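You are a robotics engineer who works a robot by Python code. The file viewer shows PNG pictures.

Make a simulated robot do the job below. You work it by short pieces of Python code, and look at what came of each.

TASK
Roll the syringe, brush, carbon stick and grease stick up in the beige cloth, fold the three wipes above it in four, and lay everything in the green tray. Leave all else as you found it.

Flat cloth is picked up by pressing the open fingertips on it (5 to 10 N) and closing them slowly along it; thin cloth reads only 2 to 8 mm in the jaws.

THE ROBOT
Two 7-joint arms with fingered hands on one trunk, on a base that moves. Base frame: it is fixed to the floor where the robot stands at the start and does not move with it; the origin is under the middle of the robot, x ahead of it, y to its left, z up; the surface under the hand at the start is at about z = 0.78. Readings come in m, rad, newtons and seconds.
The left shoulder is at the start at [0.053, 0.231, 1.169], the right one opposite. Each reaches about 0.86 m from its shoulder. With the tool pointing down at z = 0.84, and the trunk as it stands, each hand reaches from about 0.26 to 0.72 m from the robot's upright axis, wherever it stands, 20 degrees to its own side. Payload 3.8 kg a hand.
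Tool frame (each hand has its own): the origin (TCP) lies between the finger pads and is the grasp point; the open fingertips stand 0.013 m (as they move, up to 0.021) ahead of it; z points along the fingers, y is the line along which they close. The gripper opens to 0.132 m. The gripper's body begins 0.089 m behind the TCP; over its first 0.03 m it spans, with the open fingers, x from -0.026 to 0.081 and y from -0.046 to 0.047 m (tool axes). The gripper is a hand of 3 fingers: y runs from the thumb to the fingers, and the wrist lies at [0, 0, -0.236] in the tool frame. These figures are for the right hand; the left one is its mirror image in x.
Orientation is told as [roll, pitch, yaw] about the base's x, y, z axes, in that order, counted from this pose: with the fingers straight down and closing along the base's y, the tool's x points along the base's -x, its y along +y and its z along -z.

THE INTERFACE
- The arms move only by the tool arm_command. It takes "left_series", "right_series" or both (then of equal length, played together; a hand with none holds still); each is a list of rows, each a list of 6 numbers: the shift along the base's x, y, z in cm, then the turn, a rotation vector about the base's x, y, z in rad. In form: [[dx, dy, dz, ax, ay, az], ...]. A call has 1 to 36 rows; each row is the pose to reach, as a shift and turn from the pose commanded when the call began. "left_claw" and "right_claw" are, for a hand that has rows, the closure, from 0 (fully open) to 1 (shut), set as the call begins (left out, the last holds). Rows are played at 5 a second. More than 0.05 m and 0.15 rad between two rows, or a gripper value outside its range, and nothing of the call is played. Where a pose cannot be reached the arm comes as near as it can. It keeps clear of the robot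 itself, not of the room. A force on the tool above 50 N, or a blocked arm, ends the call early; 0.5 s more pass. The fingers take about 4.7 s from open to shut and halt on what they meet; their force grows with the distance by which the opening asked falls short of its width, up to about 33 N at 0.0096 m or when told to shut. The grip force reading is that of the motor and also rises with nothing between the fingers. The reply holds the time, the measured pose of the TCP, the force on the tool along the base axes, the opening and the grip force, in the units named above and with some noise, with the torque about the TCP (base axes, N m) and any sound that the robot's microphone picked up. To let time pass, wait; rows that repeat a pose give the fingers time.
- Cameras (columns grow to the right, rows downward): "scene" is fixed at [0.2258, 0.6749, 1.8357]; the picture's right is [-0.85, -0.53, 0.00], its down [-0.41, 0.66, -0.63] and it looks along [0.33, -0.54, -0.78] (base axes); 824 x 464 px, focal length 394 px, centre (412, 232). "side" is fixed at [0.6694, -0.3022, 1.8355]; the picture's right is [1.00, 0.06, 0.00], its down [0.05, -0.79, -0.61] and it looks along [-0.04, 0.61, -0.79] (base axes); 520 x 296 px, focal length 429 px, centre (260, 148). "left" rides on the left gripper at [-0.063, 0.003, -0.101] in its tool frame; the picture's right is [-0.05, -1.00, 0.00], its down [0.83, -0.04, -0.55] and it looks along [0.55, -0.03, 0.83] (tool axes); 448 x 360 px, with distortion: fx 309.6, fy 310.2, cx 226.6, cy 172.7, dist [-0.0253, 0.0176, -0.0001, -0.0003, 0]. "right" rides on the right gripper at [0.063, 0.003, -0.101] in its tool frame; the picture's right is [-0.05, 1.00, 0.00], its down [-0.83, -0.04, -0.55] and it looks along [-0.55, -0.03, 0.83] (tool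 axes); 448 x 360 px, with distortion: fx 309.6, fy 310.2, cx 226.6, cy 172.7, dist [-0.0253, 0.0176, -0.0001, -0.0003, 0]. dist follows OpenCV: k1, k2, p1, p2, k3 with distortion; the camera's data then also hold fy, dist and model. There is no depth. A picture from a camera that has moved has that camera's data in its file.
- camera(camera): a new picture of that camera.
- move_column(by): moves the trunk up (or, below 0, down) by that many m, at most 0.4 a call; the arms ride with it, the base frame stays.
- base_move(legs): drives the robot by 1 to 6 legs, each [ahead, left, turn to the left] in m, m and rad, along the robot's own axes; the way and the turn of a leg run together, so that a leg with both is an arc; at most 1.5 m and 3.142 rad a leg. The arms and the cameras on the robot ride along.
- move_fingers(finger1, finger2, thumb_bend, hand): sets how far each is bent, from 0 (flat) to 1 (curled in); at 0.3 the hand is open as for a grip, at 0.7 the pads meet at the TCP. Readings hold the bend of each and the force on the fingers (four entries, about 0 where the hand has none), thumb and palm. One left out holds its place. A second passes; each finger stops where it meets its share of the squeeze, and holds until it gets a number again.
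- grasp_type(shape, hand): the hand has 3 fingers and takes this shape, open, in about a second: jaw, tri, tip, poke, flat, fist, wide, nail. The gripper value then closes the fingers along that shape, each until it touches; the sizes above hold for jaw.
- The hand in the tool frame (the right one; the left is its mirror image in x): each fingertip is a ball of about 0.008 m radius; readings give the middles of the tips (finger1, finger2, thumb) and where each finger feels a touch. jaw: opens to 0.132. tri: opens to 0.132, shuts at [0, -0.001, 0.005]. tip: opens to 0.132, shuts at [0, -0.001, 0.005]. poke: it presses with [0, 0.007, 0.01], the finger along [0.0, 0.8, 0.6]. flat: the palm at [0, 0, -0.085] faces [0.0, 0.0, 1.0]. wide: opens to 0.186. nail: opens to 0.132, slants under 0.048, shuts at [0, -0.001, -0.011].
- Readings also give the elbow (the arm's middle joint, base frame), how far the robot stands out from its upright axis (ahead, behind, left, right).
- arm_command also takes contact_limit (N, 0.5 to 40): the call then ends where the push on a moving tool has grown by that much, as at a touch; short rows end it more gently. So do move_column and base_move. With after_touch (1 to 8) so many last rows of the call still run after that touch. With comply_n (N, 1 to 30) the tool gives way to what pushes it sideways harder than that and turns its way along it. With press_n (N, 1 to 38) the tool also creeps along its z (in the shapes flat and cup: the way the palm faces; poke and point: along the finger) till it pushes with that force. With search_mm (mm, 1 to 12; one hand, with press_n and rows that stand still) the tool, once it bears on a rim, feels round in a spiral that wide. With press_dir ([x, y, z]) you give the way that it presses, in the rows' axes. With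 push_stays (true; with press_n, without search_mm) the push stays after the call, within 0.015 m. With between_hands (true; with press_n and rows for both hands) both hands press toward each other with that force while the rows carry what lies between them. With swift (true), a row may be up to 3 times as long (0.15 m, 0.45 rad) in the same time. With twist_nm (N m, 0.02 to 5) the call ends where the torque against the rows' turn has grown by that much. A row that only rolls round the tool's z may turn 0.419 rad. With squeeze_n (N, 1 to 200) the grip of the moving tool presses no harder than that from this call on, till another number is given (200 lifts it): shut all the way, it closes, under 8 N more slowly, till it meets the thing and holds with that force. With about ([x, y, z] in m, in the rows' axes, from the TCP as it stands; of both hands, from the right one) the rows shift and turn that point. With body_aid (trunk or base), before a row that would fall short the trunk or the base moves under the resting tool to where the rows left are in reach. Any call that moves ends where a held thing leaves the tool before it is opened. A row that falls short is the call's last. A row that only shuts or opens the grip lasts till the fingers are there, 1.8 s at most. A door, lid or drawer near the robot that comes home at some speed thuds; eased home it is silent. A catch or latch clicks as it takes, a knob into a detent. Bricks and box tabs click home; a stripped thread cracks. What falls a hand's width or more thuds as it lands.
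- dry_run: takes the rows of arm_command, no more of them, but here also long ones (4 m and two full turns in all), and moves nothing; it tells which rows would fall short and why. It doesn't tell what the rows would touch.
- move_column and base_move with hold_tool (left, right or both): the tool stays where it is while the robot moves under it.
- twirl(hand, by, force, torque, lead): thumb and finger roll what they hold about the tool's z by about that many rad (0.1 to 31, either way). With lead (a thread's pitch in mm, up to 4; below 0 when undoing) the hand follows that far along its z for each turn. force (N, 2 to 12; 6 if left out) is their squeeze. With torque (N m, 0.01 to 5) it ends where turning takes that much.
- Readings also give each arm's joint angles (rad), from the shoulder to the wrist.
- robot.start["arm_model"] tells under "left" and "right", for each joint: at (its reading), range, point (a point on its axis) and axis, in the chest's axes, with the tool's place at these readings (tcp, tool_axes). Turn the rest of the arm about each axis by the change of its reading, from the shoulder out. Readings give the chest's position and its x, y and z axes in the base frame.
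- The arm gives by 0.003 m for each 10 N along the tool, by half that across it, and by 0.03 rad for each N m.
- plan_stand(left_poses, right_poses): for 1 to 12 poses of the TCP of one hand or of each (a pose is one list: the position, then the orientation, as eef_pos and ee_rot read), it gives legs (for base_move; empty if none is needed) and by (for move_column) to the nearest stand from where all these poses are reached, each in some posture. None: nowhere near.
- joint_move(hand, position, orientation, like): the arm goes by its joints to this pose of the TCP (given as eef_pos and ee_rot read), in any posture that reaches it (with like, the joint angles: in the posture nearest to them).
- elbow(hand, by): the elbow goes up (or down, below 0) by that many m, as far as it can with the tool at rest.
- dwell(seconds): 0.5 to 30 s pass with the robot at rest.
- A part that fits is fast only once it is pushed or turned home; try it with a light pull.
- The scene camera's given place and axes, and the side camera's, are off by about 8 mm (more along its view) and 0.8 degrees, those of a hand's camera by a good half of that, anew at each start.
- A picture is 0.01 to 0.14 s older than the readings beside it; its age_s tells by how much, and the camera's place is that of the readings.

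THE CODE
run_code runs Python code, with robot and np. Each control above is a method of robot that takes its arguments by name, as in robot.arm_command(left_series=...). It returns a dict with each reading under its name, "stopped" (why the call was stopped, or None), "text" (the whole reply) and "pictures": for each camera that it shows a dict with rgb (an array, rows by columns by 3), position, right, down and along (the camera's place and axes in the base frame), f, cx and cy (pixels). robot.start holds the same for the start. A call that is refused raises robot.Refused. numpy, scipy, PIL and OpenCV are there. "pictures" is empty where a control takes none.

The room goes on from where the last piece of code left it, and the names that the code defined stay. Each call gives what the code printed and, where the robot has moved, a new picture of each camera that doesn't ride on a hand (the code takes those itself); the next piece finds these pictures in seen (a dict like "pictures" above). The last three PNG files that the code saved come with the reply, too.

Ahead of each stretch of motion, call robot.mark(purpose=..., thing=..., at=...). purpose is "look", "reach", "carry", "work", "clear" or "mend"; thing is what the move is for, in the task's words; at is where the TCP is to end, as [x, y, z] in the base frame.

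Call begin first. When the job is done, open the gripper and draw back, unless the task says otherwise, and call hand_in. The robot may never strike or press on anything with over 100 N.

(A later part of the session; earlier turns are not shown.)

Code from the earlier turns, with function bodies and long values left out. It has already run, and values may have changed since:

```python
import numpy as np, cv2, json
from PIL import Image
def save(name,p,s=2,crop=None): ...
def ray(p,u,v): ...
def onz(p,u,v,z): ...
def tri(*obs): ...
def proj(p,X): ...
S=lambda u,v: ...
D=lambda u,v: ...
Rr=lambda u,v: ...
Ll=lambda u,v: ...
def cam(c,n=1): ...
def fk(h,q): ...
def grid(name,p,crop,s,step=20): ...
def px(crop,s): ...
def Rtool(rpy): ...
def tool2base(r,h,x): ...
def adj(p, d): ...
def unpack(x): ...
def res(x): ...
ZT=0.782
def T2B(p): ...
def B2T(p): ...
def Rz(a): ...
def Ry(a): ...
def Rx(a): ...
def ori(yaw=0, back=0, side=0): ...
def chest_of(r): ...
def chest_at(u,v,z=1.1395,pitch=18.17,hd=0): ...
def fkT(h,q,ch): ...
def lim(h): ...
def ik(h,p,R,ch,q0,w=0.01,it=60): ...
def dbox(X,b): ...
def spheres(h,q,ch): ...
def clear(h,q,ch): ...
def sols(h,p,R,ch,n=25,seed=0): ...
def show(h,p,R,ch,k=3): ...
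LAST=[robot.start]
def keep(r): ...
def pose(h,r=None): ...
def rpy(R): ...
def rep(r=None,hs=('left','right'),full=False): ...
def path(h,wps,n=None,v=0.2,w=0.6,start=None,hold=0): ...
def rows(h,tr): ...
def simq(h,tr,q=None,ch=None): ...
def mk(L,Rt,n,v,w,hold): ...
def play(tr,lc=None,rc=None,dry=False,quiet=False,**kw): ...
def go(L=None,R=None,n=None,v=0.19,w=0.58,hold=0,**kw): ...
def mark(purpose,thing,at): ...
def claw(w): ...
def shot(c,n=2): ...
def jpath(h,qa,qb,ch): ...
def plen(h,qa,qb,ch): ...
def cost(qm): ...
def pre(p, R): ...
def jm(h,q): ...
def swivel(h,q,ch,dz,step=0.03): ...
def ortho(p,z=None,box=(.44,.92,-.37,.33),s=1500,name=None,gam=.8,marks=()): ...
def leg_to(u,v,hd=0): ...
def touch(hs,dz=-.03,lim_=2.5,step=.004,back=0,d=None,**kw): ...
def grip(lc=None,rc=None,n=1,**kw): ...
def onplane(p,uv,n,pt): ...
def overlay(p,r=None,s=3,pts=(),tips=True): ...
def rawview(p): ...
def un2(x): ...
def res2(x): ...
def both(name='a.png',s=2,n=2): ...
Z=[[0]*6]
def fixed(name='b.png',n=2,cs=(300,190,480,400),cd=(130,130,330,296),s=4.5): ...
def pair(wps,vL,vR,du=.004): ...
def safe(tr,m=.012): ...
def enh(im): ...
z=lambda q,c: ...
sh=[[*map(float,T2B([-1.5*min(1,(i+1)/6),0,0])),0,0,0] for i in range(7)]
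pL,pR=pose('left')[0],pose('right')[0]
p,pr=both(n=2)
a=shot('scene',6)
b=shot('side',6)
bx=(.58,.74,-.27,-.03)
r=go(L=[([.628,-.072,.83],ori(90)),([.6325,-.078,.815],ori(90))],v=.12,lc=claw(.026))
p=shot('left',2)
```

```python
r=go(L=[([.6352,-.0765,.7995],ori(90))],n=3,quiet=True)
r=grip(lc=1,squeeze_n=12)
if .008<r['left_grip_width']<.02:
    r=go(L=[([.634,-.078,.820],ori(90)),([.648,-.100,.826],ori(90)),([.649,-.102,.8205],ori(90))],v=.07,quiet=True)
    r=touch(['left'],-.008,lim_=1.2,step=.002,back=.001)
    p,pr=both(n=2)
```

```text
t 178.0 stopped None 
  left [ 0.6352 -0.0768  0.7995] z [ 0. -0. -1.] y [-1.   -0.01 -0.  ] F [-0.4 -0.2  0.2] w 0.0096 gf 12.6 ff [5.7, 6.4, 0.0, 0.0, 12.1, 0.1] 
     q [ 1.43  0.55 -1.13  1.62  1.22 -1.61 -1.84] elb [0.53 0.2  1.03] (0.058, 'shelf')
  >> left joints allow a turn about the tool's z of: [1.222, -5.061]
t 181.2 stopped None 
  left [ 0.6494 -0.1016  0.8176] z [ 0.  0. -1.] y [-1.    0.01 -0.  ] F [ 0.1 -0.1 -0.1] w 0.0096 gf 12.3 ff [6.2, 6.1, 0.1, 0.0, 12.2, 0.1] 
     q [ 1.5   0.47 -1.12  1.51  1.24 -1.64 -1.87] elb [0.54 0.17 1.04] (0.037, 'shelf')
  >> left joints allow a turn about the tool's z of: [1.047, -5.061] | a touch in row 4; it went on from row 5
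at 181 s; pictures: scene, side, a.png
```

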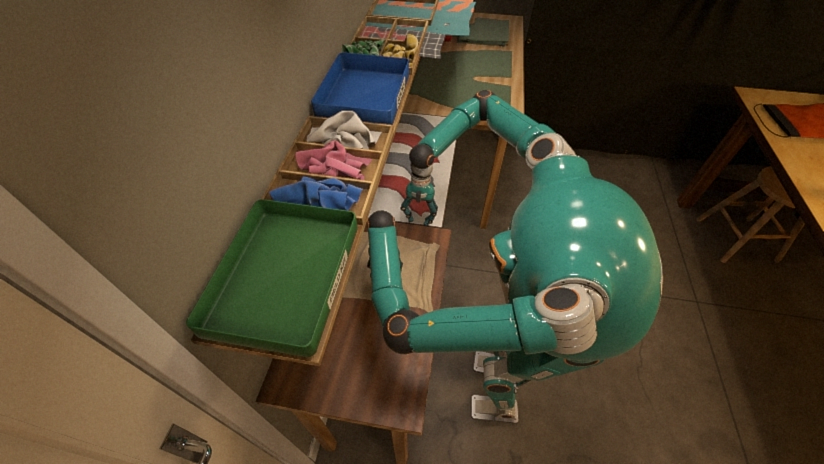

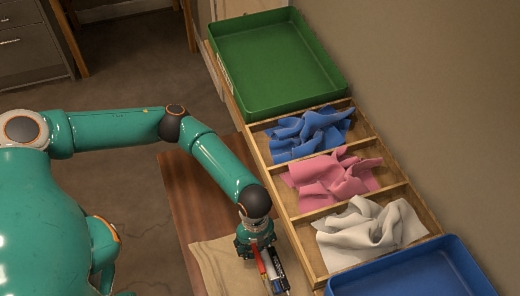

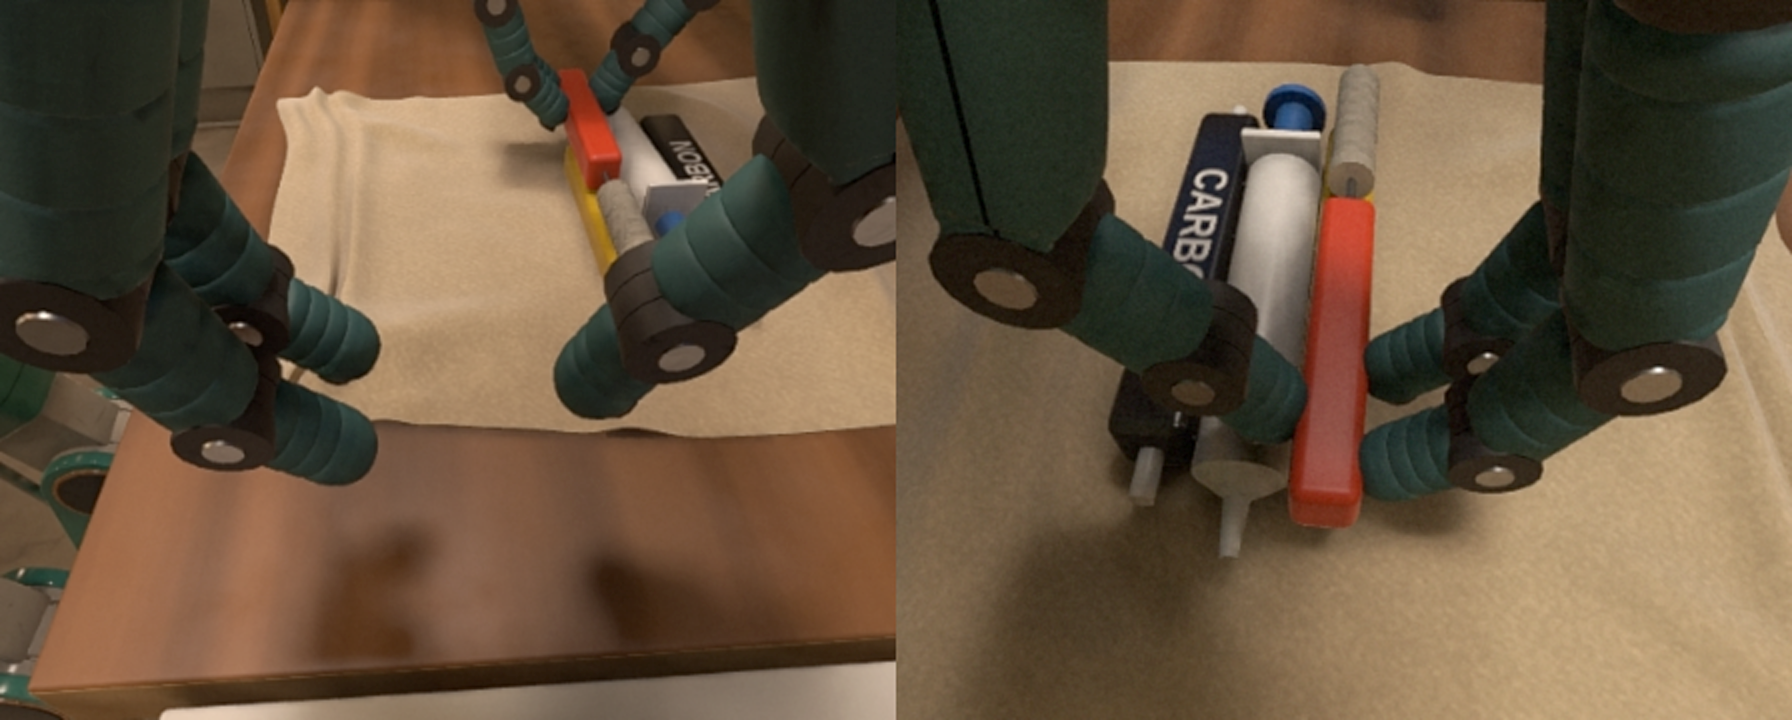

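```python
p0=pose('left')[0]
r=go(L=[(p0+[-.001,0,.0012],ori(90))],n=2,lc=claw(.019),quiet=True)
mark('reach','beige cloth',[.815,-.145,.80])
RL=ori(180,13,3);RR=ori(0,13,-3)
tr=mk([(p0+[-.002,.003,.018],ori(90,2)),([.70,-.04,.84],ori(125,8,2)),([.790,-.040,.826],ori(172,13,3)),([.805,-.042,.815],RL)],
      [([.66,-.30,.84],ori(60,5,-6)),([.785,-.262,.826],ori(8,13,-3)),([.805,-.255,.815],RR)],None,.15,.58,0)
if safe(tr,.008):
    r=play(tr,rc=claw(.019))
    p,pr=both(n=2)
    Image.fromarray(np.hstack([ortho(p,ZT+.001,box=(.76,.88,-.10,.02),s=6000,marks=[pose('left')[0]+pose('left')[1]@t for t in r['left_fingertips']]),ortho(pr,ZT+.001,box=(.76,.88,-.32,-.20),s=6000,marks=[pose('right')[0]+pose('right')[1]@t for t in r['right_fingertips']])])).save('b.png')
```

```text
sim left 18 (array([ 1.45,  0.45, -0.89,  1.11,  0.96, -1.47, -0.73]), array([0.53, 0.17, 1.03]), (0.015, 'shelf'), np.float64(0.0001))
  sim right 18 (array([ 1.4 ,  0.75, -0.99,  1.29,  1.14, -1.38, -0.77]), array([ 0.52, -0.46,  1.05]), (0.019, 'shelf'), np.float64(0.0002))
t 186.2 stopped None 
  left [ 0.804  -0.0419  0.8149] z [ 0.22 -0.05 -0.97] y [-0.   -1.    0.05] F [-0.4  0.1  0. ] w 0.0186 gf 0.1 ff [0.0, 0.0, 0.0, 0.0, 0.1, 0.0] 
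     q [ 1.44  0.44 -0.88  1.12  0.95 -1.47 -0.73] elb [0.53 0.17 1.03] (0.045, 'shelf')
  right [ 0.8045 -0.2545  0.8155] z [ 0.23  0.05 -0.97] y [0.   1.   0.05] F [ 0.1  0.2 -1. ] w 0.0191 gf 0.1 ff [0.0, 0.1, 0.0, 0.1, 0.0, 0.0] 
     q [ 1.39  0.75 -0.97  1.29  1.13 -1.39 -0.78] elb [ 0.52 -0.46  1.05] (0.037, 'shelf')
  >> left joints allow a turn about the tool's z of: [2.269, -4.538] | right joints allow a turn about the tool's z of: [4.887, -2.269]
at 186 s; pictures: scene, side, a.png, b.png
```

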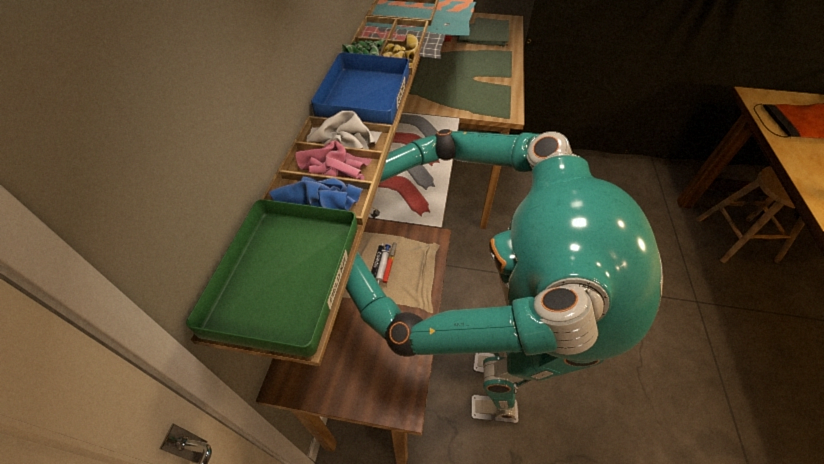

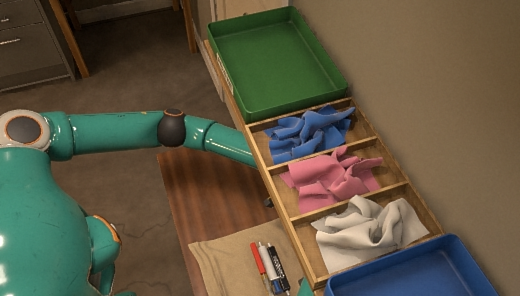

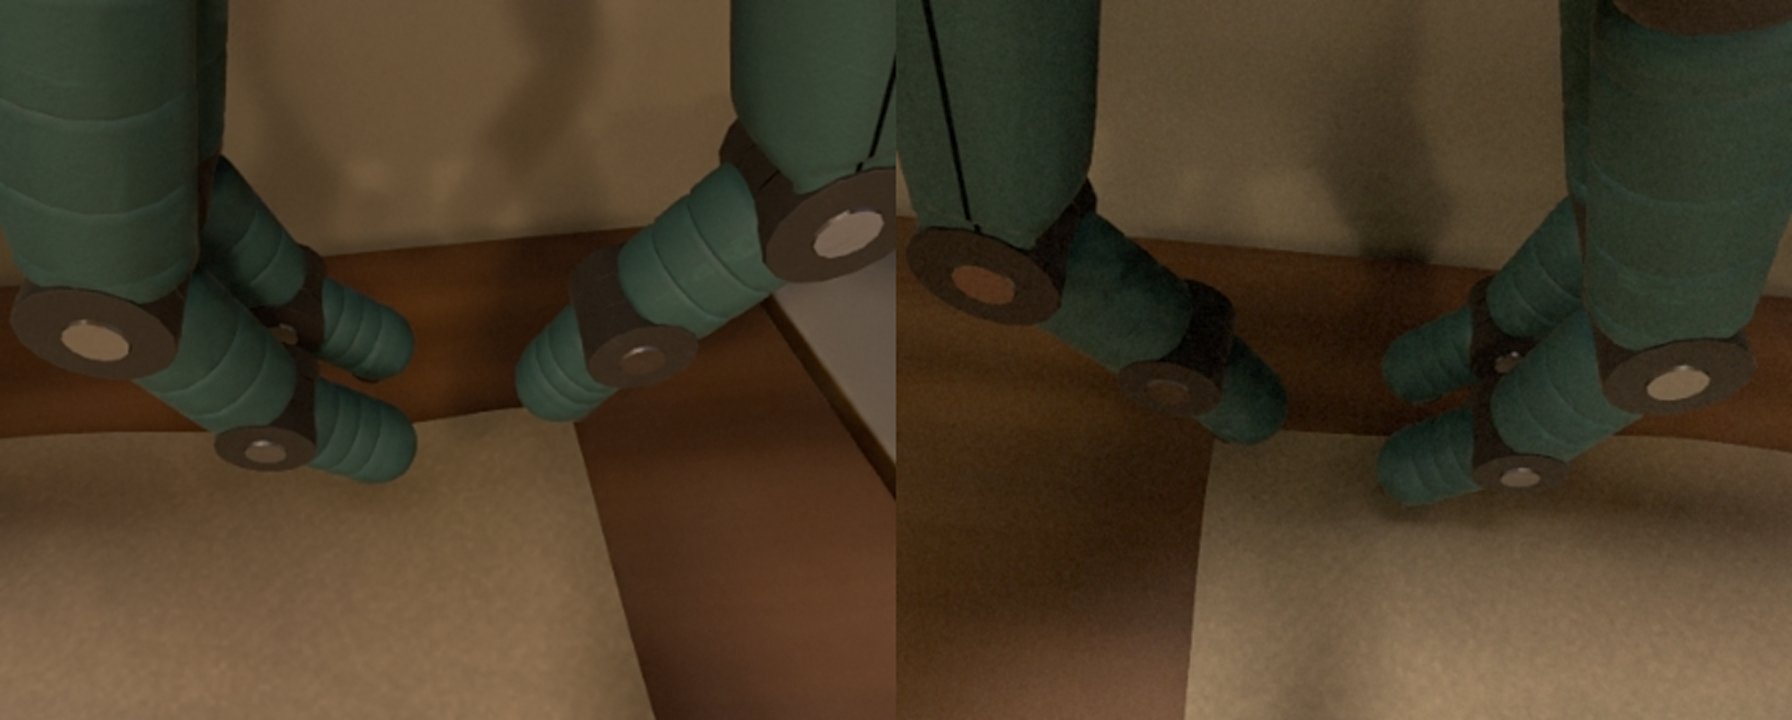

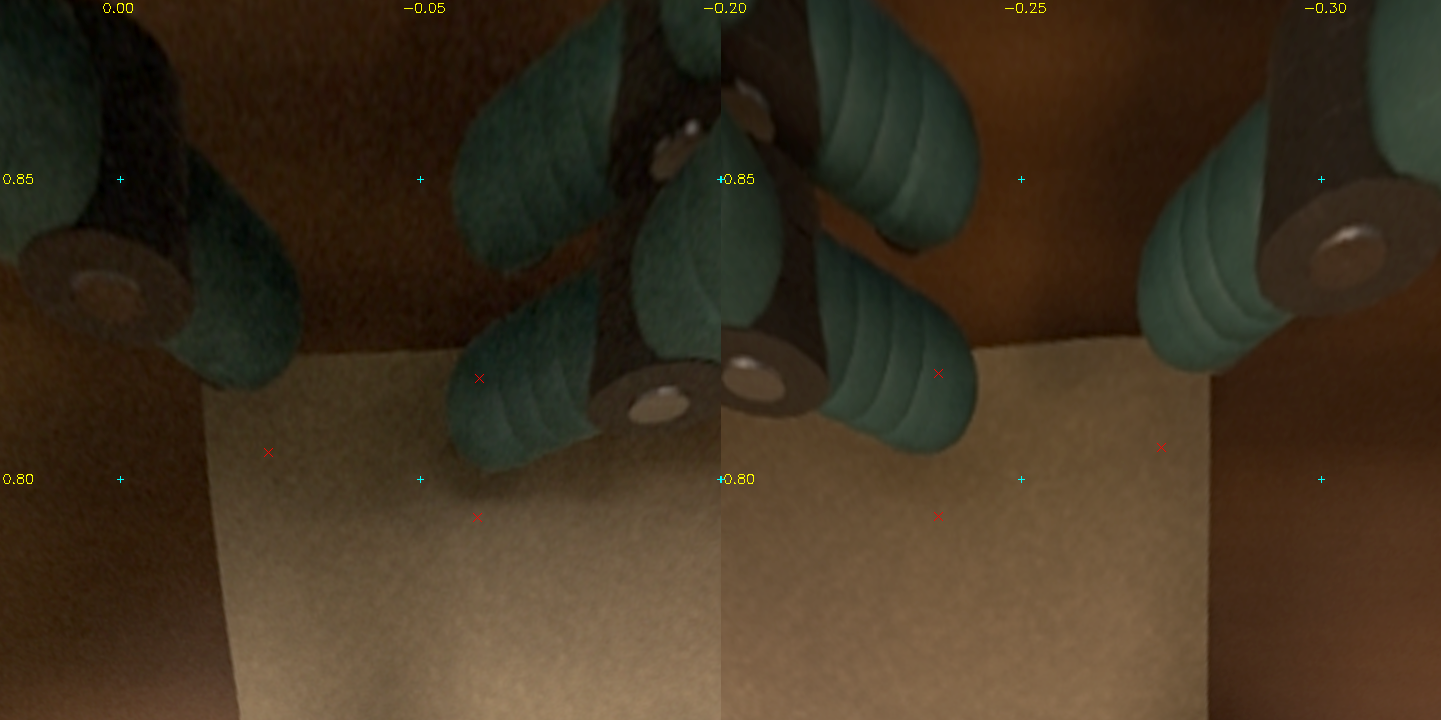

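```python
def shift(d,n,k): return [[*map(float,T2B(np.array(d)*100*min(1,(i+1)/k))),0,0,0] for i in range(n)]
RL=ori(180,11,2);RR=ori(0,11,-2)
tr=mk([([.811,-.042,.801],RL)],[([.813,-.255,.801],RR)],3,.1,.5,0);play(tr,quiet=True)
r=keep(robot.arm_command(left_series=Z*4,right_series=Z*4,press_n=6));rep(r)
mark('work','beige cloth',[.63,-.148,.825])
r=keep(robot.arm_command(left_series=shift([0,-.009,0],4,3),right_series=shift([0,.009,0],4,3),press_n=6,left_claw=1,right_claw=1,squeeze_n=15));rep(r)
p,pr=both('b.png',n=1)
pL,pR=pose('left')[0],pose('right')[0]
r=go(L=[(pL+[-.016,0,.028],ori(180,14,2))],R=[(pR+[-.016,0,.028],ori(0,14,-2))],n=5)
p,pr=both(n=1)
```

```text
t 188.6 stopped None 
  left [ 0.8119 -0.0426  0.7987] z [ 0.19 -0.03 -0.98] y [ 0.   -1.    0.04] F [-1.9  0.4  8.5] w 0.02 gf 0.0 ff [4.1, 0.0, 0.0, 0.0, 2.3, 0.0] 
     q [ 1.47  0.38 -0.89  0.96  0.96 -1.44 -0.8 ] elb [0.53 0.15 1.03] (0.051, 'shelf')
  right [ 0.8139 -0.2544  0.7983] z [ 0.2   0.04 -0.98] y [0.   1.   0.04] F [-0.2  0.7  6. ] w 0.0197 gf 0.1 ff [6.5, 0.0, 0.0, 0.0, 0.0, 0.1] 
     q [ 1.4   0.69 -0.98  1.16  1.13 -1.38 -0.84] elb [ 0.53 -0.44  1.05] (0.046, 'shelf')
  >> left joints allow a turn about the tool's z of: [2.269, -4.363] | right joints allow a turn about the tool's z of: [4.887, -2.094]
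t 189.9 stopped None 
  left [ 0.812  -0.0532  0.8   ] z [ 0.19 -0.04 -0.98] y [ 0.   -1.    0.04] F [-0.6 -2.4  7.2] w 0.0 gf 0.0 ff [6.1, 0.1, 0.0, 0.0, 0.1, 0.0] 
     q [ 1.48  0.36 -0.89  0.94  0.96 -1.44 -0.8 ] elb [0.53 0.14 1.03] (0.049, 'shelf')
  right [ 0.814  -0.2435  0.7996] z [ 0.2   0.04 -0.98] y [0.   1.   0.04] F [-0.   2.7  7.3] w 0.0 gf 5.0 ff [7.8, 0.1, 0.1, 0.1, 0.0, 0.1] 
     q [ 1.41  0.67 -0.98  1.15  1.13 -1.38 -0.83] elb [ 0.53 -0.43  1.05] (0.045, 'shelf')
  >> left joints allow a turn about the tool's z of: [2.269, -4.363] | right joints allow a turn about the tool's z of: [4.712, -2.094]
t 193.7 stopped None 
  left [ 0.7963 -0.0516  0.824 ] z [ 0.24 -0.02 -0.97] y [ 0.   -1.    0.03] F [-0.3  0.1  0. ] w 0.0 gf 6.7 ff [0.1, 0.1, 0.0, 0.0, 0.0, 0.1] 
     q [ 1.45  0.44 -0.89  1.17  0.93 -1.52 -0.68] elb [0.53 0.17 1.03] (0.037, 'shelf')
  right [ 0.7982 -0.2464  0.823 ] z [ 0.23  0.03 -0.97] y [-0.    1.    0.03] F [ 0.4  0.3 -0.9] w 0.0 gf 12.2 ff [0.1, 0.0, 0.0, 0.1, 0.0, 0.0] 
     q [ 1.4   0.74 -0.97  1.34  1.1  -1.42 -0.73] elb [ 0.52 -0.45  1.05] (0.033, 'shelf')
  >> left joints allow a turn about the tool's z of: [2.443, -4.538] | right joints allow a turn about the tool's z of: [4.887, -2.269]
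at 195 s; pictures: scene, side, b.png, a.png
```

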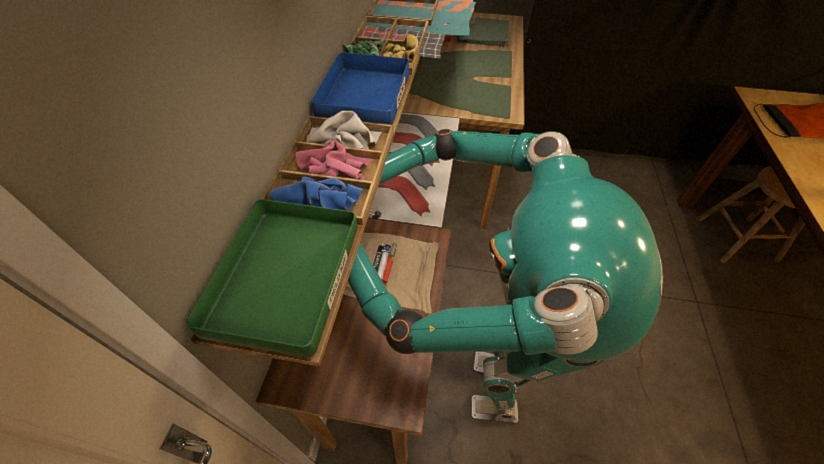

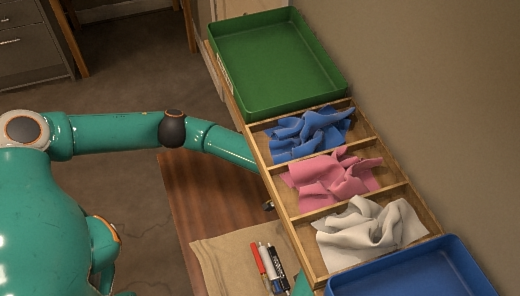

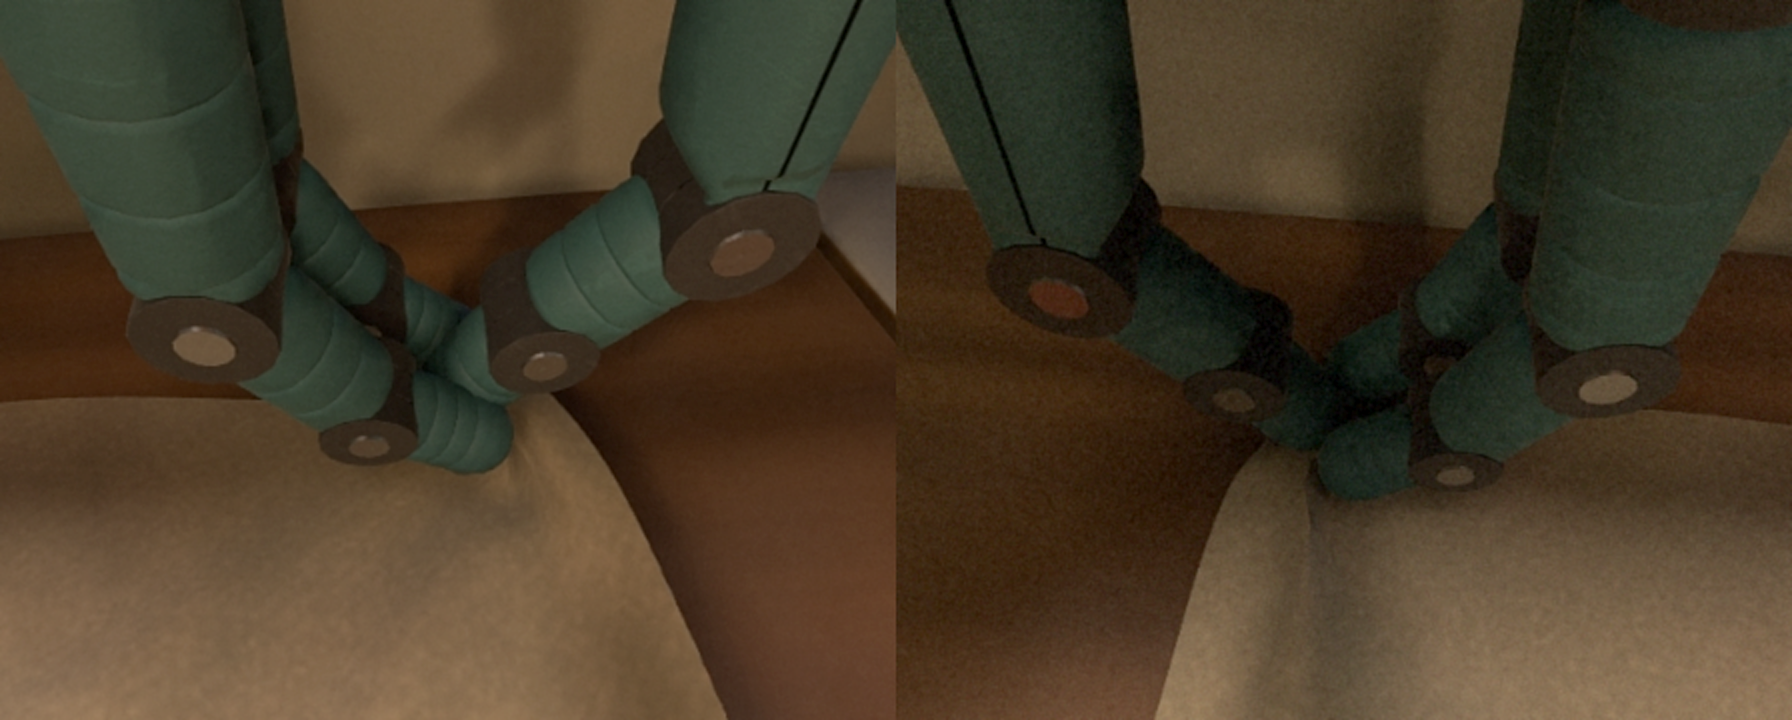

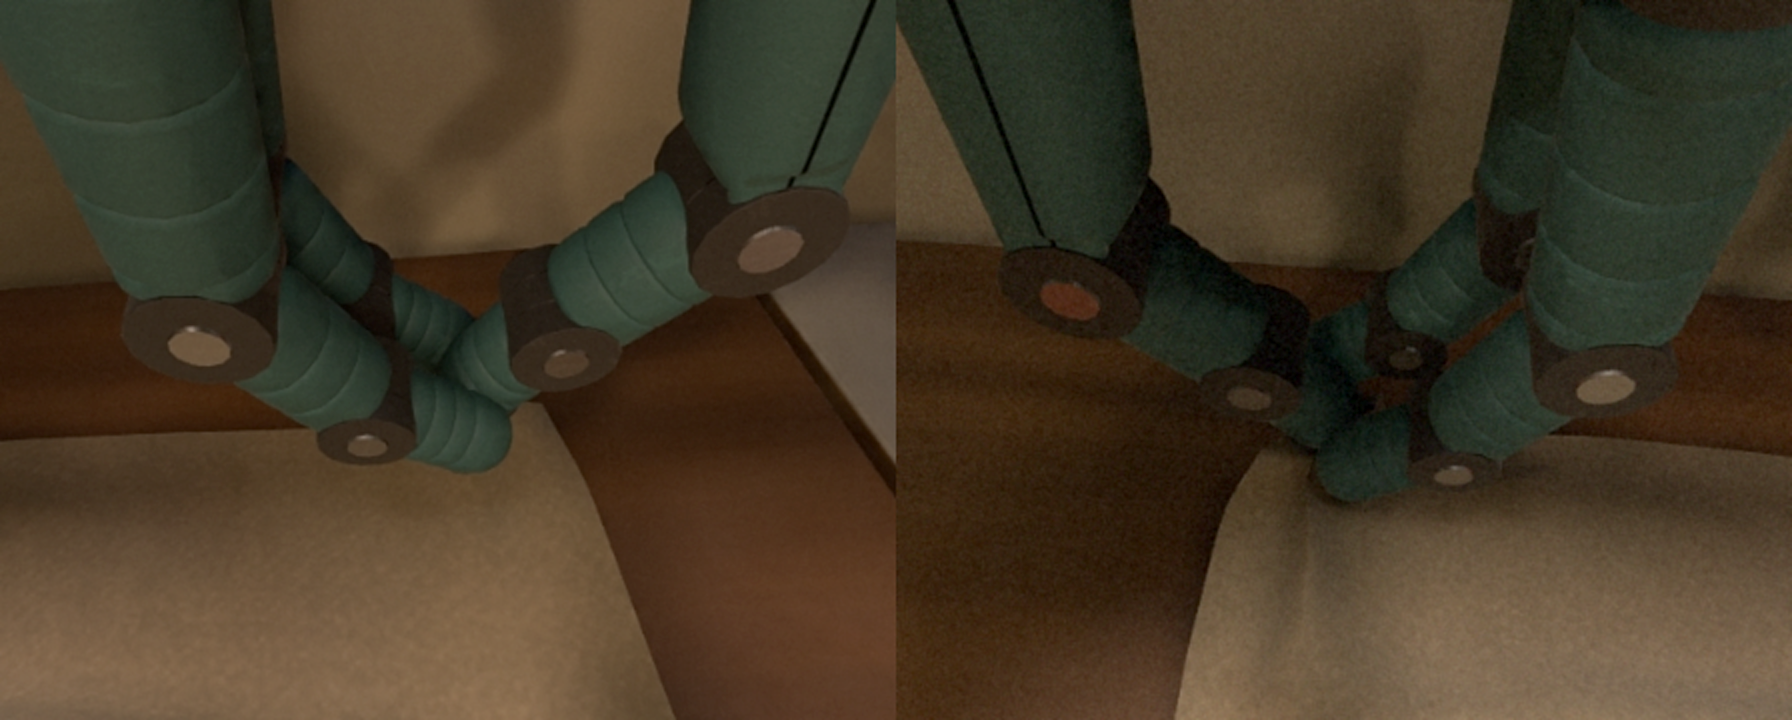

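```python
mark('mend','beige cloth',[.805,-.148,.80])
r=keep(robot.base_move(legs=[[.055,0,0]],hold_tool='both'));rep(r);print(B2T([*r['robot x, y, heading'][:2],0]),r['robot x, y, heading'],chest_of(r)[0])
RL=ori(180);RR=ori(0)
tr=mk([([.803,-.054,.814],RL)],[([.805,-.243,.814],RR)],6,.1,.5,0)
if safe(tr,.008):
    r=play(tr,lc=claw(.031),rc=claw(.031))
    p,pr=both(n=3)
def tipsT(h): return [pose(h)[0]+pose(h)[1]@t for t in LAST[0][h+'_fingertips']]
Image.fromarray(np.hstack([ortho(p,ZT+.001,box=(.76,.88,-.12,.02),s=6000,marks=tipsT('left'),gam=.6),ortho(pr,ZT+.001,box=(.76,.88,-.32,-.18),s=6000,marks=tipsT('right'),gam=.6)])).save('b.png')
```

```text
t 197.7 stopped None 
  left [ 0.7977 -0.0509  0.8243] z [ 0.23 -0.02 -0.97] y [ 0.   -1.    0.03] F [0.  0.  0.1] w 0.0 gf 6.7 ff [0.0, 0.0, 0.0, 0.0, 0.1, 0.0] 
     q [ 1.36  0.51 -0.89  1.46  0.91 -1.61 -0.52] elb [0.58 0.2  1.01] (0.036, 'shelf')
  right [ 0.7994 -0.2459  0.8226] z [ 0.24  0.03 -0.97] y [-0.    1.    0.03] F [ 0.3  0.2 -0.6] w 0.0 gf 2.8 ff [0.0, 0.0, 0.0, 0.0, 0.0, 0.0] 
     q [ 1.32  0.84 -0.96  1.62  1.07 -1.48 -0.57] elb [ 0.56 -0.49  1.04] (0.035, 'shelf')
[ 0.2298 -0.0955  0.    ] [0.2488, 0.0019, 0.409] [ 0.2448 -0.0967  1.1405]
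  sim left 6 (array([ 1.46,  0.39, -0.88,  1.1 ,  1.07, -1.68, -0.71]), array([0.59, 0.16, 1.03]), (0.036, 'shelf'), np.float64(0.0001))
  sim right 6 (array([ 1.41,  0.71, -0.98,  1.29,  1.25, -1.6 , -0.75]), array([ 0.58, -0.44,  1.05]), (0.03, 'shelf'), np.float64(0.0001))
t 199.3 stopped None 
  left [ 0.8029 -0.0541  0.8144] z [ 0.  0. -1.] y [ 0. -1.  0.] F [-0.2 -0.   0.2] w 0.0304 gf 0.1 ff [0.0, 0.1, 0.0, 0.1, 0.1, 0.0] 
     q [ 1.46  0.39 -0.87  1.1   1.06 -1.68 -0.7 ] elb [0.59 0.16 1.03] (0.039, 'shelf')
  right [ 0.8051 -0.2424  0.8138] z [-0. -0. -1.] y [ 0.  1. -0.] F [ 0.1 -0.5 -0.1] w 0.0322 gf 0.1 ff [0.0, 0.0, 0.0, 0.0, 0.0, 0.1] 
     q [ 1.41  0.7  -0.97  1.29  1.24 -1.61 -0.75] elb [ 0.58 -0.44  1.05] (0.03, 'shelf')
  >> left joints allow a turn about the tool's z of: [2.269, -4.538] | right joints allow a turn about the tool's z of: [4.014, -2.269]
at 199 s; pictures: scene, side, a.png, b.png
```

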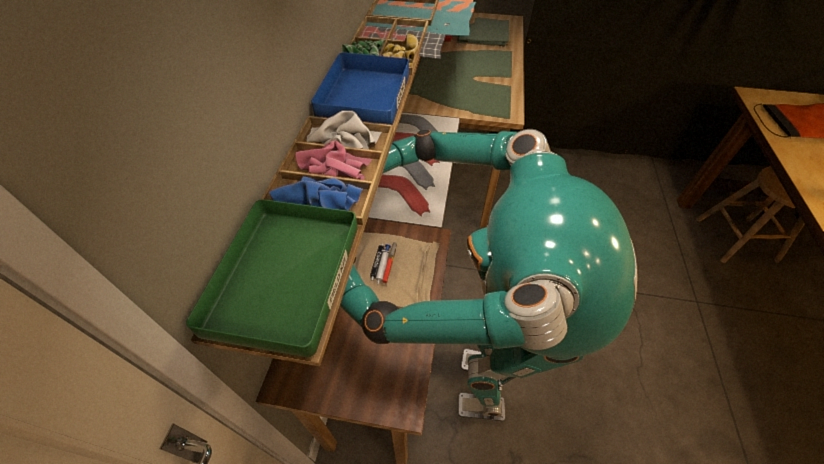

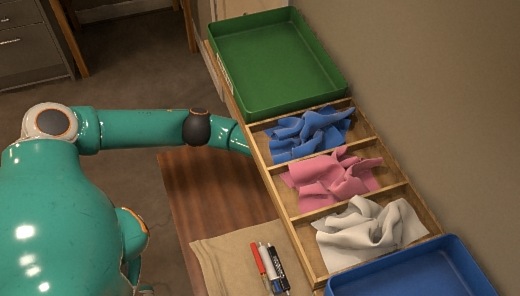

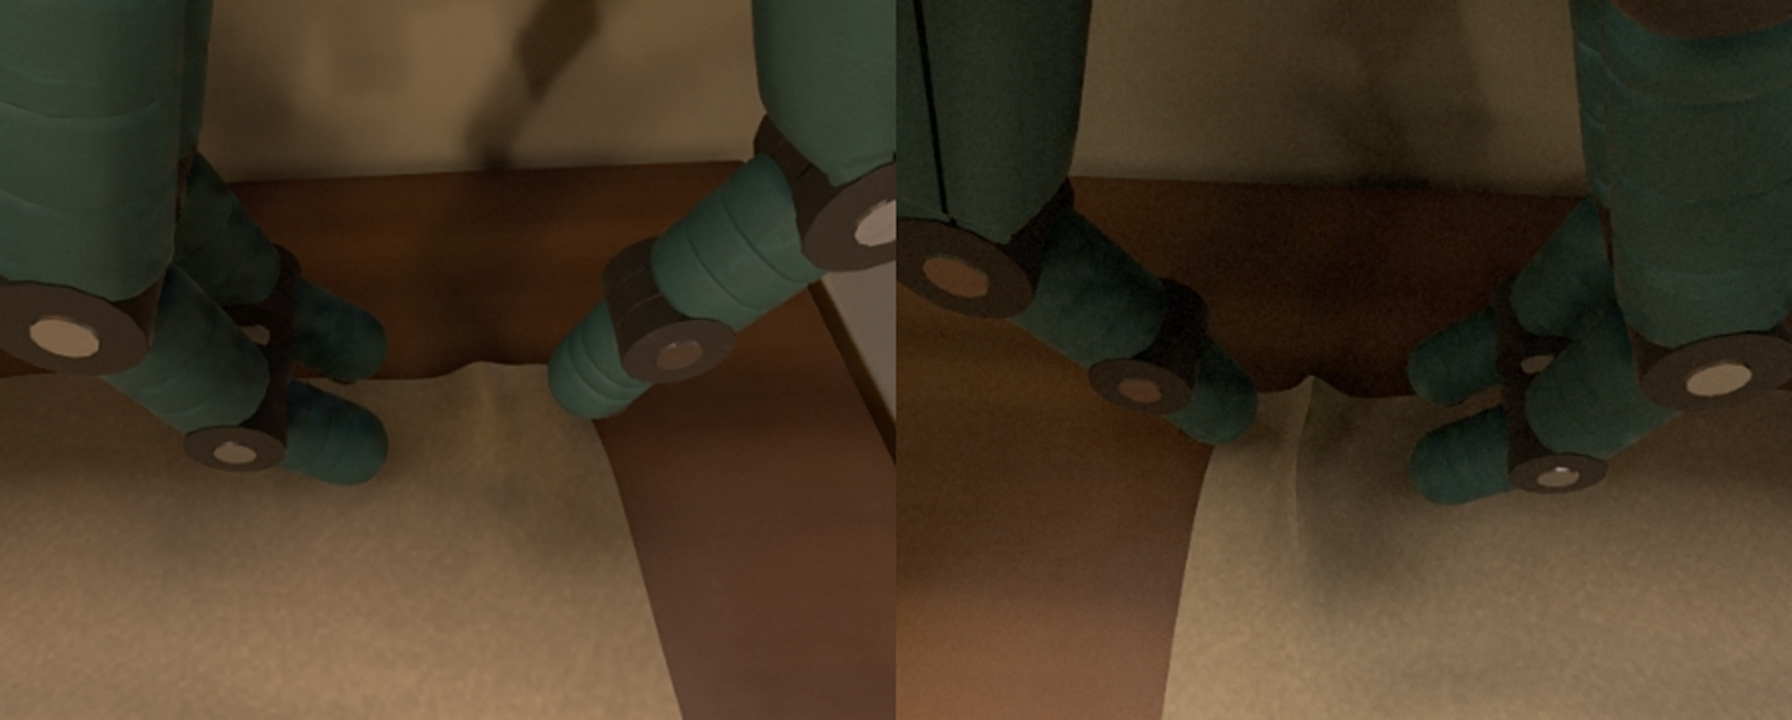

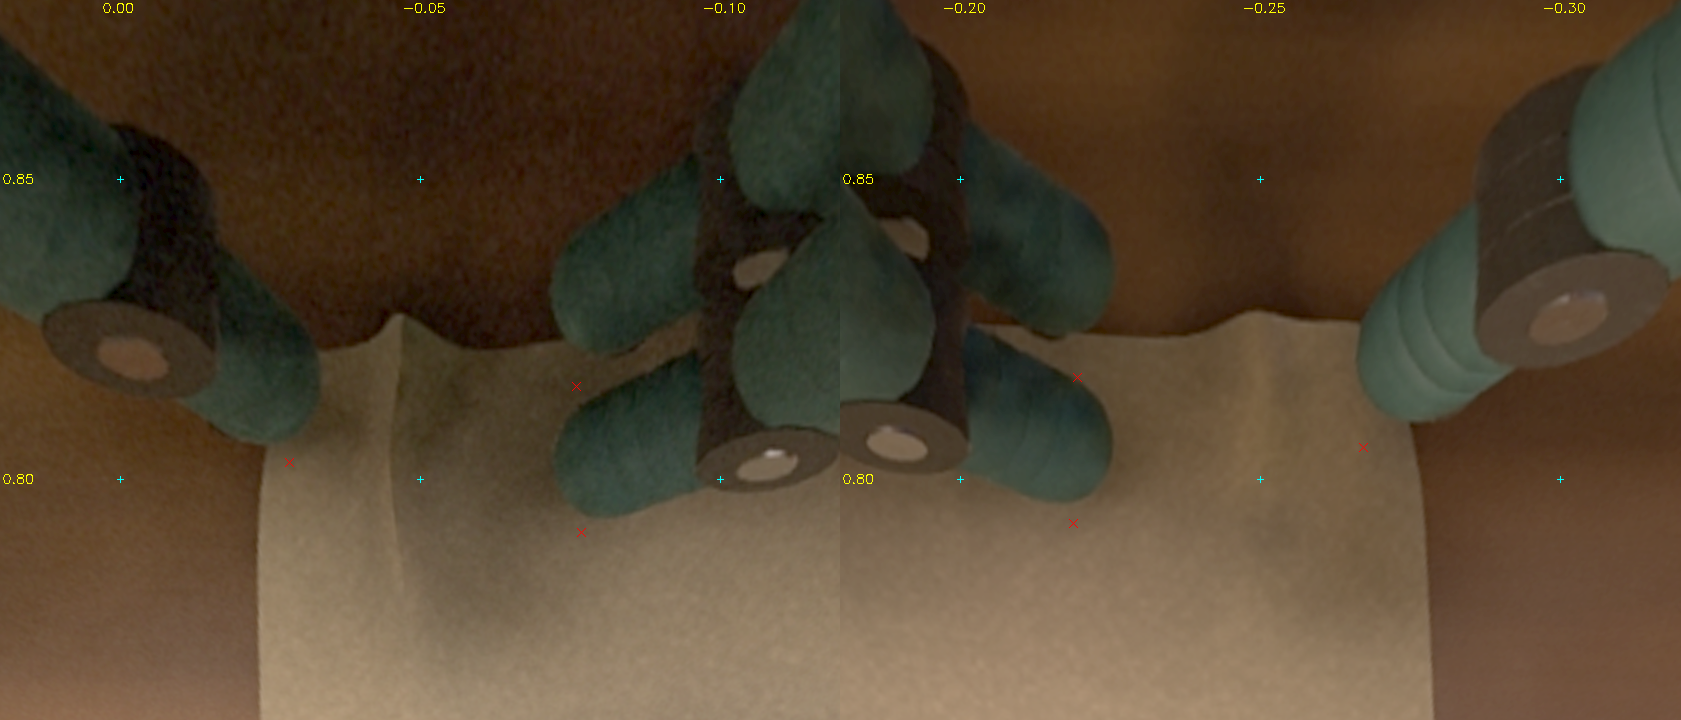

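```python
play(mk([([.804,-.056,.799],RL)],[([.806,-.241,.799],RR)],3,.1,.5,0),quiet=True)
r=keep(robot.arm_command(left_series=Z*4,right_series=Z*4,press_n=6));rep(r)
mark('work','beige cloth',[.63,-.148,.825])
r=keep(robot.arm_command(left_series=shift([0,-.011,0],9,5),right_series=shift([0,.011,0],9,5),press_n=6,left_claw=1,right_claw=1,squeeze_n=20));rep(r)
print(r['right_fingertips'],r['left_fingertips'])
p,pr=both('b.png',n=1)
pL,pR=pose('left')[0],pose('right')[0]
r=go(L=[(pL+[-.016,0,.028],ori(180,6))],R=[(pR+[-.016,0,.028],ori(0,6))],n=5)
p,pr=both(n=1)
```

```text
t 201.7 stopped None 
  left [ 0.8042 -0.0564  0.7966] z [-0.   -0.01 -1.  ] y [ 0. -1.  0.] F [ 0.8 -0.6  5.9] w 0.0333 gf 4.8 ff [0.1, 0.0, 0.0, 0.1, 0.1, 0.0] 
     q [ 1.45  0.37 -0.88  1.05  1.05 -1.64 -0.73] elb [0.59 0.15 1.03] (0.05, 'wall')
  right [ 0.8055 -0.2414  0.7966] z [ 0.  0. -1.] y [0. 1. 0.] F [-0.6 -0.8  7.6] w 0.0299 gf 0.1 ff [0.0, 0.1, 0.0, 0.0, 0.0, 0.0] 
     q [ 1.39  0.69 -0.98  1.26  1.22 -1.57 -0.76] elb [ 0.58 -0.44  1.04] (0.042, 'shelf')
  >> left joints allow a turn about the tool's z of: [2.269, -4.538] | right joints allow a turn about the tool's z of: [4.887, -2.269]
t 204.0 stopped None 
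  left [ 0.804  -0.0668  0.7947] z [ 0. -0. -1.] y [ 0. -1.  0.] F [-1.   1.6  8.6] w 0.0052 gf 19.7 ff [0.0, 0.0, 0.0, 0.0, 0.1, 0.0] 
     q [ 1.46  0.34 -0.88  1.02  1.04 -1.64 -0.73] elb [0.59 0.14 1.03] (0.05, 'wall')
  right [ 0.8059 -0.2304  0.7976] z [ 0. -0. -1.] y [0. 1. 0.] F [ 0.3 -0.4  5.4] w 0.0 gf 20.0 ff [0.0, 0.1, 0.0, 0.0, 0.0, 0.0] 
     q [ 1.4   0.66 -0.98  1.25  1.22 -1.57 -0.75] elb [ 0.58 -0.43  1.04] (0.042, 'shelf')
  >> left joints allow a turn about the tool's z of: [2.269, -4.363] | right joints allow a turn about the tool's z of: [4.712, -2.269]
[[0.0125, 0.0056, 0.0062], [-0.0115, 0.0057, 0.0066], [0.0001, -0.0049, 0.0051]] [[-0.0125, 0.0048, 0.0033], [0.0117, 0.006, 0.0025], [0.0, -0.0054, 0.0007]]
t 205.4 stopped None 
  left [ 0.7879 -0.0663  0.8187] z [ 0.1   0.   -0.99] y [-0. -1. -0.] F [-0.3  0.   0. ] w 0.0041 gf 20.2 ff [0.1, 0.1, 0.0, 0.1, 0.1, 0.1] 
     q [ 1.42  0.42 -0.89  1.3   0.99 -1.68 -0.58] elb [0.58 0.17 1.02] (0.036, 'shelf')
  right [ 0.7899 -0.2311  0.8233] z [ 0.1  -0.   -0.99] y [ 0.  1. -0.] F [ 0.3 -0.  -0.5] w 0.0 gf 19.8 ff [0.0, 0.0, 0.0, 0.1, 0.0, 0.0] 
     q [ 1.37  0.76 -0.96  1.5   1.16 -1.58 -0.61] elb [ 0.57 -0.46  1.05] (0.03, 'shelf')
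  >> left joints allow a turn about the tool's z of: [2.443, -4.363] | right joints allow a turn about the tool's z of: [4.014, -2.443]
at 206 s; pictures: scene, side, b.png, a.png
```

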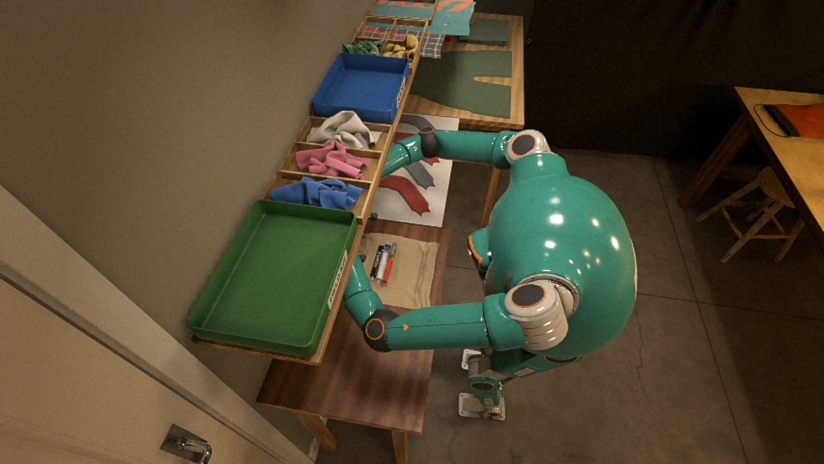

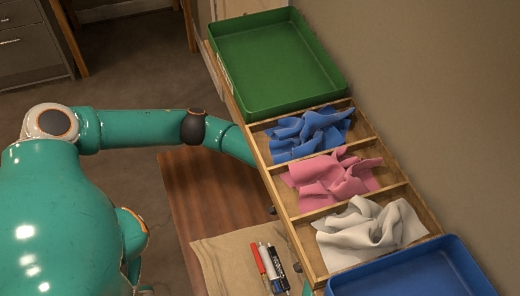

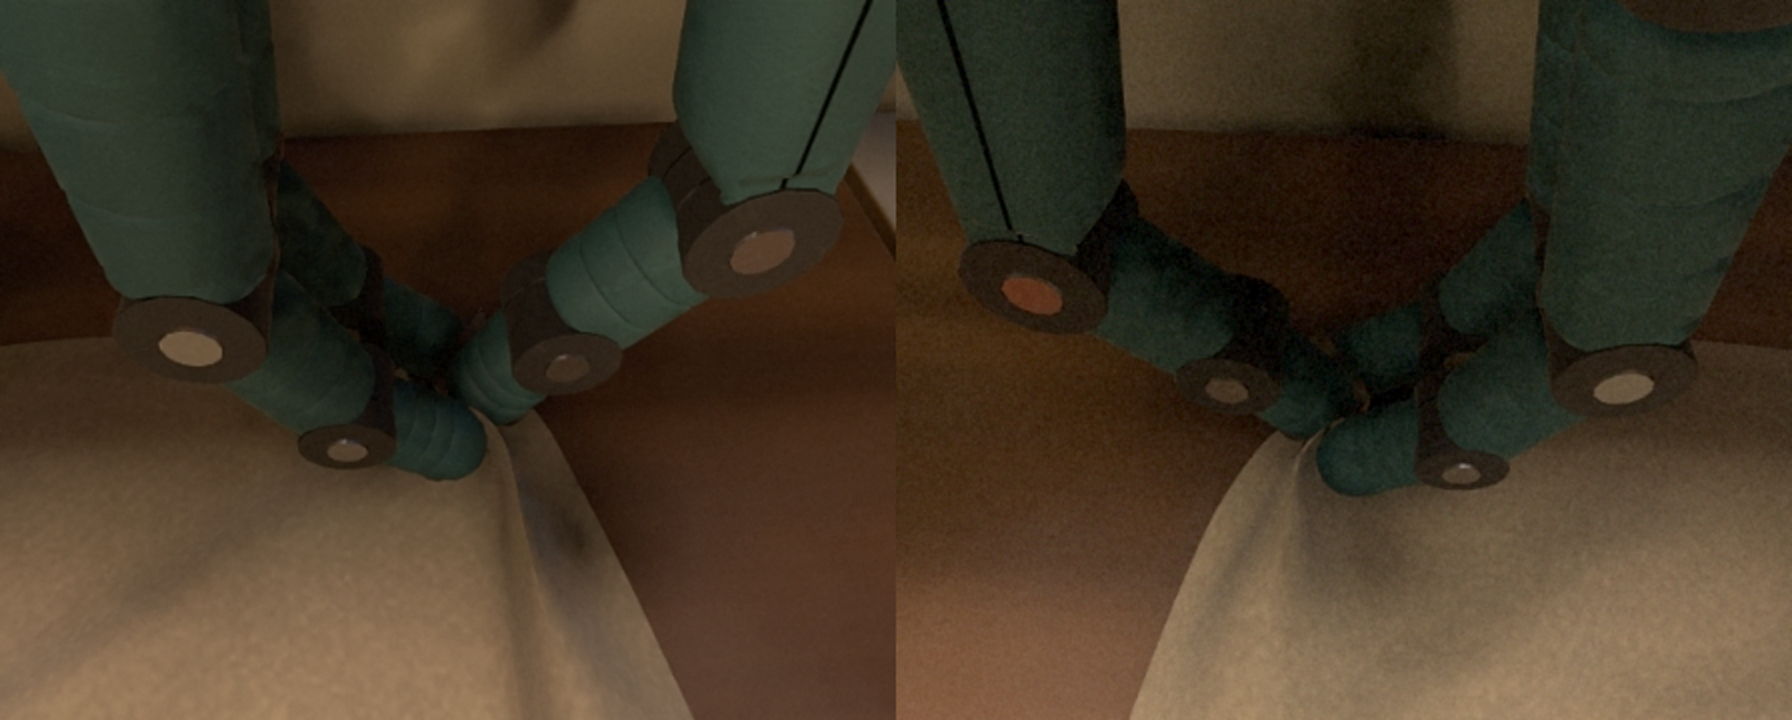

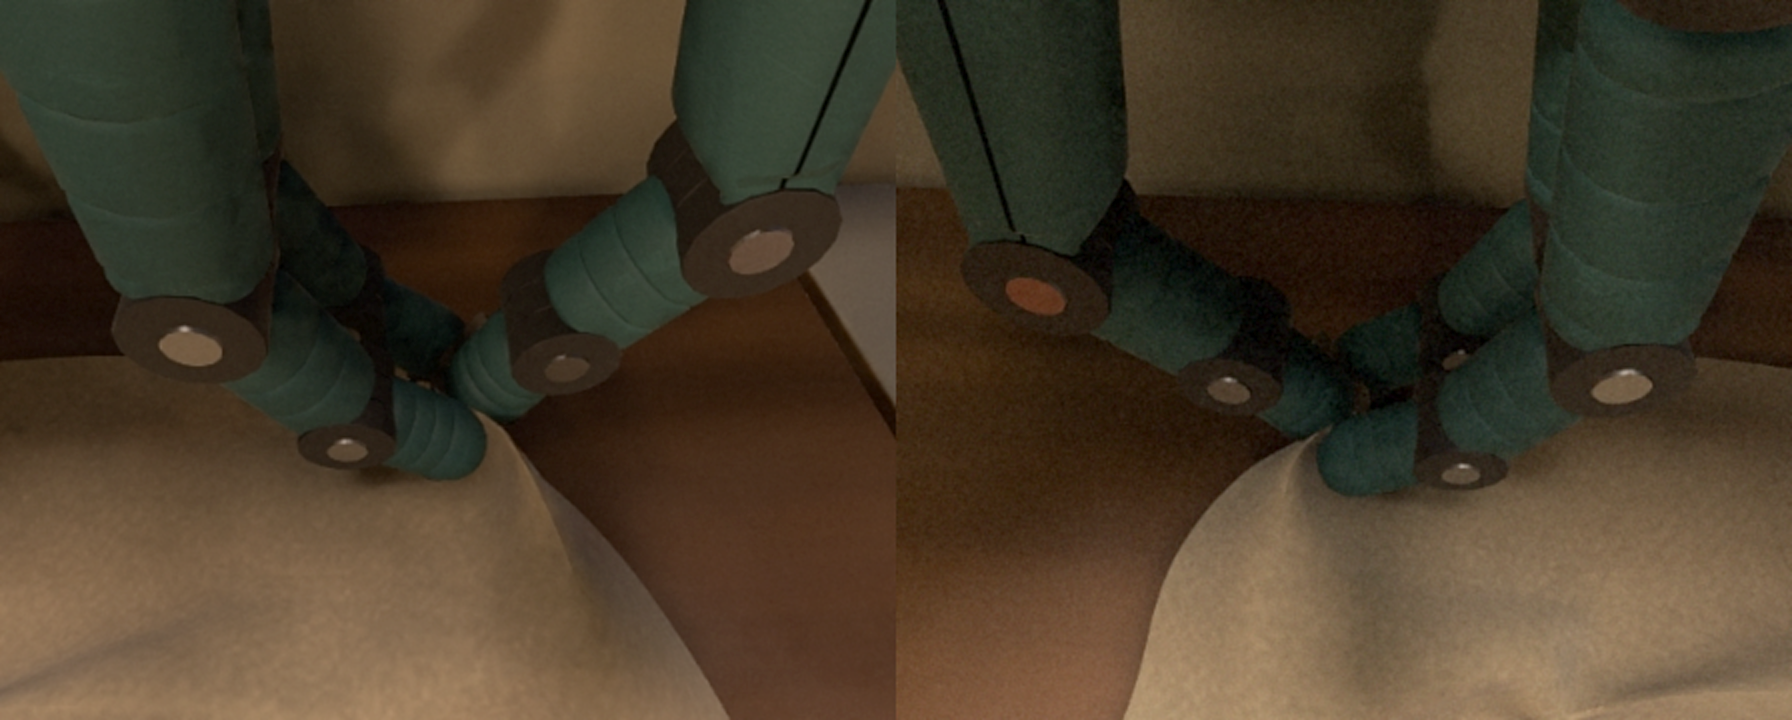

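```python
def pair2(wps,vL,vR,side=0): return dict(L=[([u,vL,z],ori(180,b,side)) for u,z,b in wps],R=[([u,vR,z],ori(0,b,-side)) for u,z,b in wps])
W=pair2([(.765,.842,14),(.725,.858,22),(.685,.860,22),(.650,.850,20)],-.058,-.239,4)
tr=mk(W['L'],W['R'],None,.07,.3,0)
if safe(tr,.008):
    r=play(tr)
    p,pr=both(n=1);fixed(n=1);
```

```text
sim left 15 (array([ 1.2 ,  0.59, -0.92,  2.15,  0.78, -1.85, -0.09]), array([0.55, 0.24, 0.98]), (0.013, 'shelf'), np.float64(0.0002))
  sim right 15 (array([ 1.14,  1.02, -0.92,  2.33,  0.93, -1.61, -0.12]), array([ 0.51, -0.55,  1.04]), (0.014, 'shelf'), np.float64(0.0001))
t 208.8 stopped None 
  left [ 0.6498 -0.0588  0.8498] z [ 0.35 -0.07 -0.94] y [-0.   -1.    0.07] F [-0.  -1.6  0.2] w 0.0041 gf 19.2 ff [0.0, 0.1, 0.1, 0.0, 0.0, 0.1] 
     q [ 1.29  0.65 -1.03  2.16  0.85 -1.76 -0.  ] elb [0.56 0.25 1.01] (0.067, 'shelf')
  right [ 0.6498 -0.2386  0.8494] z [ 0.34  0.07 -0.94] y [-0.    1.    0.07] F [ 0.3  1.8 -1.2] w 0.0 gf 20.5 ff [0.0, 0.0, 0.0, 0.0, 0.1, 0.0] 
     q [ 1.13  1.01 -0.91  2.33  0.93 -1.61 -0.13] elb [ 0.51 -0.55  1.03] (0.067, 'shelf')
  >> left joints allow a turn about the tool's z of: [4.189, -3.316] | right joints allow a turn about the tool's z of: [3.491, -3.142]
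at 209 s; pictures: scene, side, a.png, b.png
```

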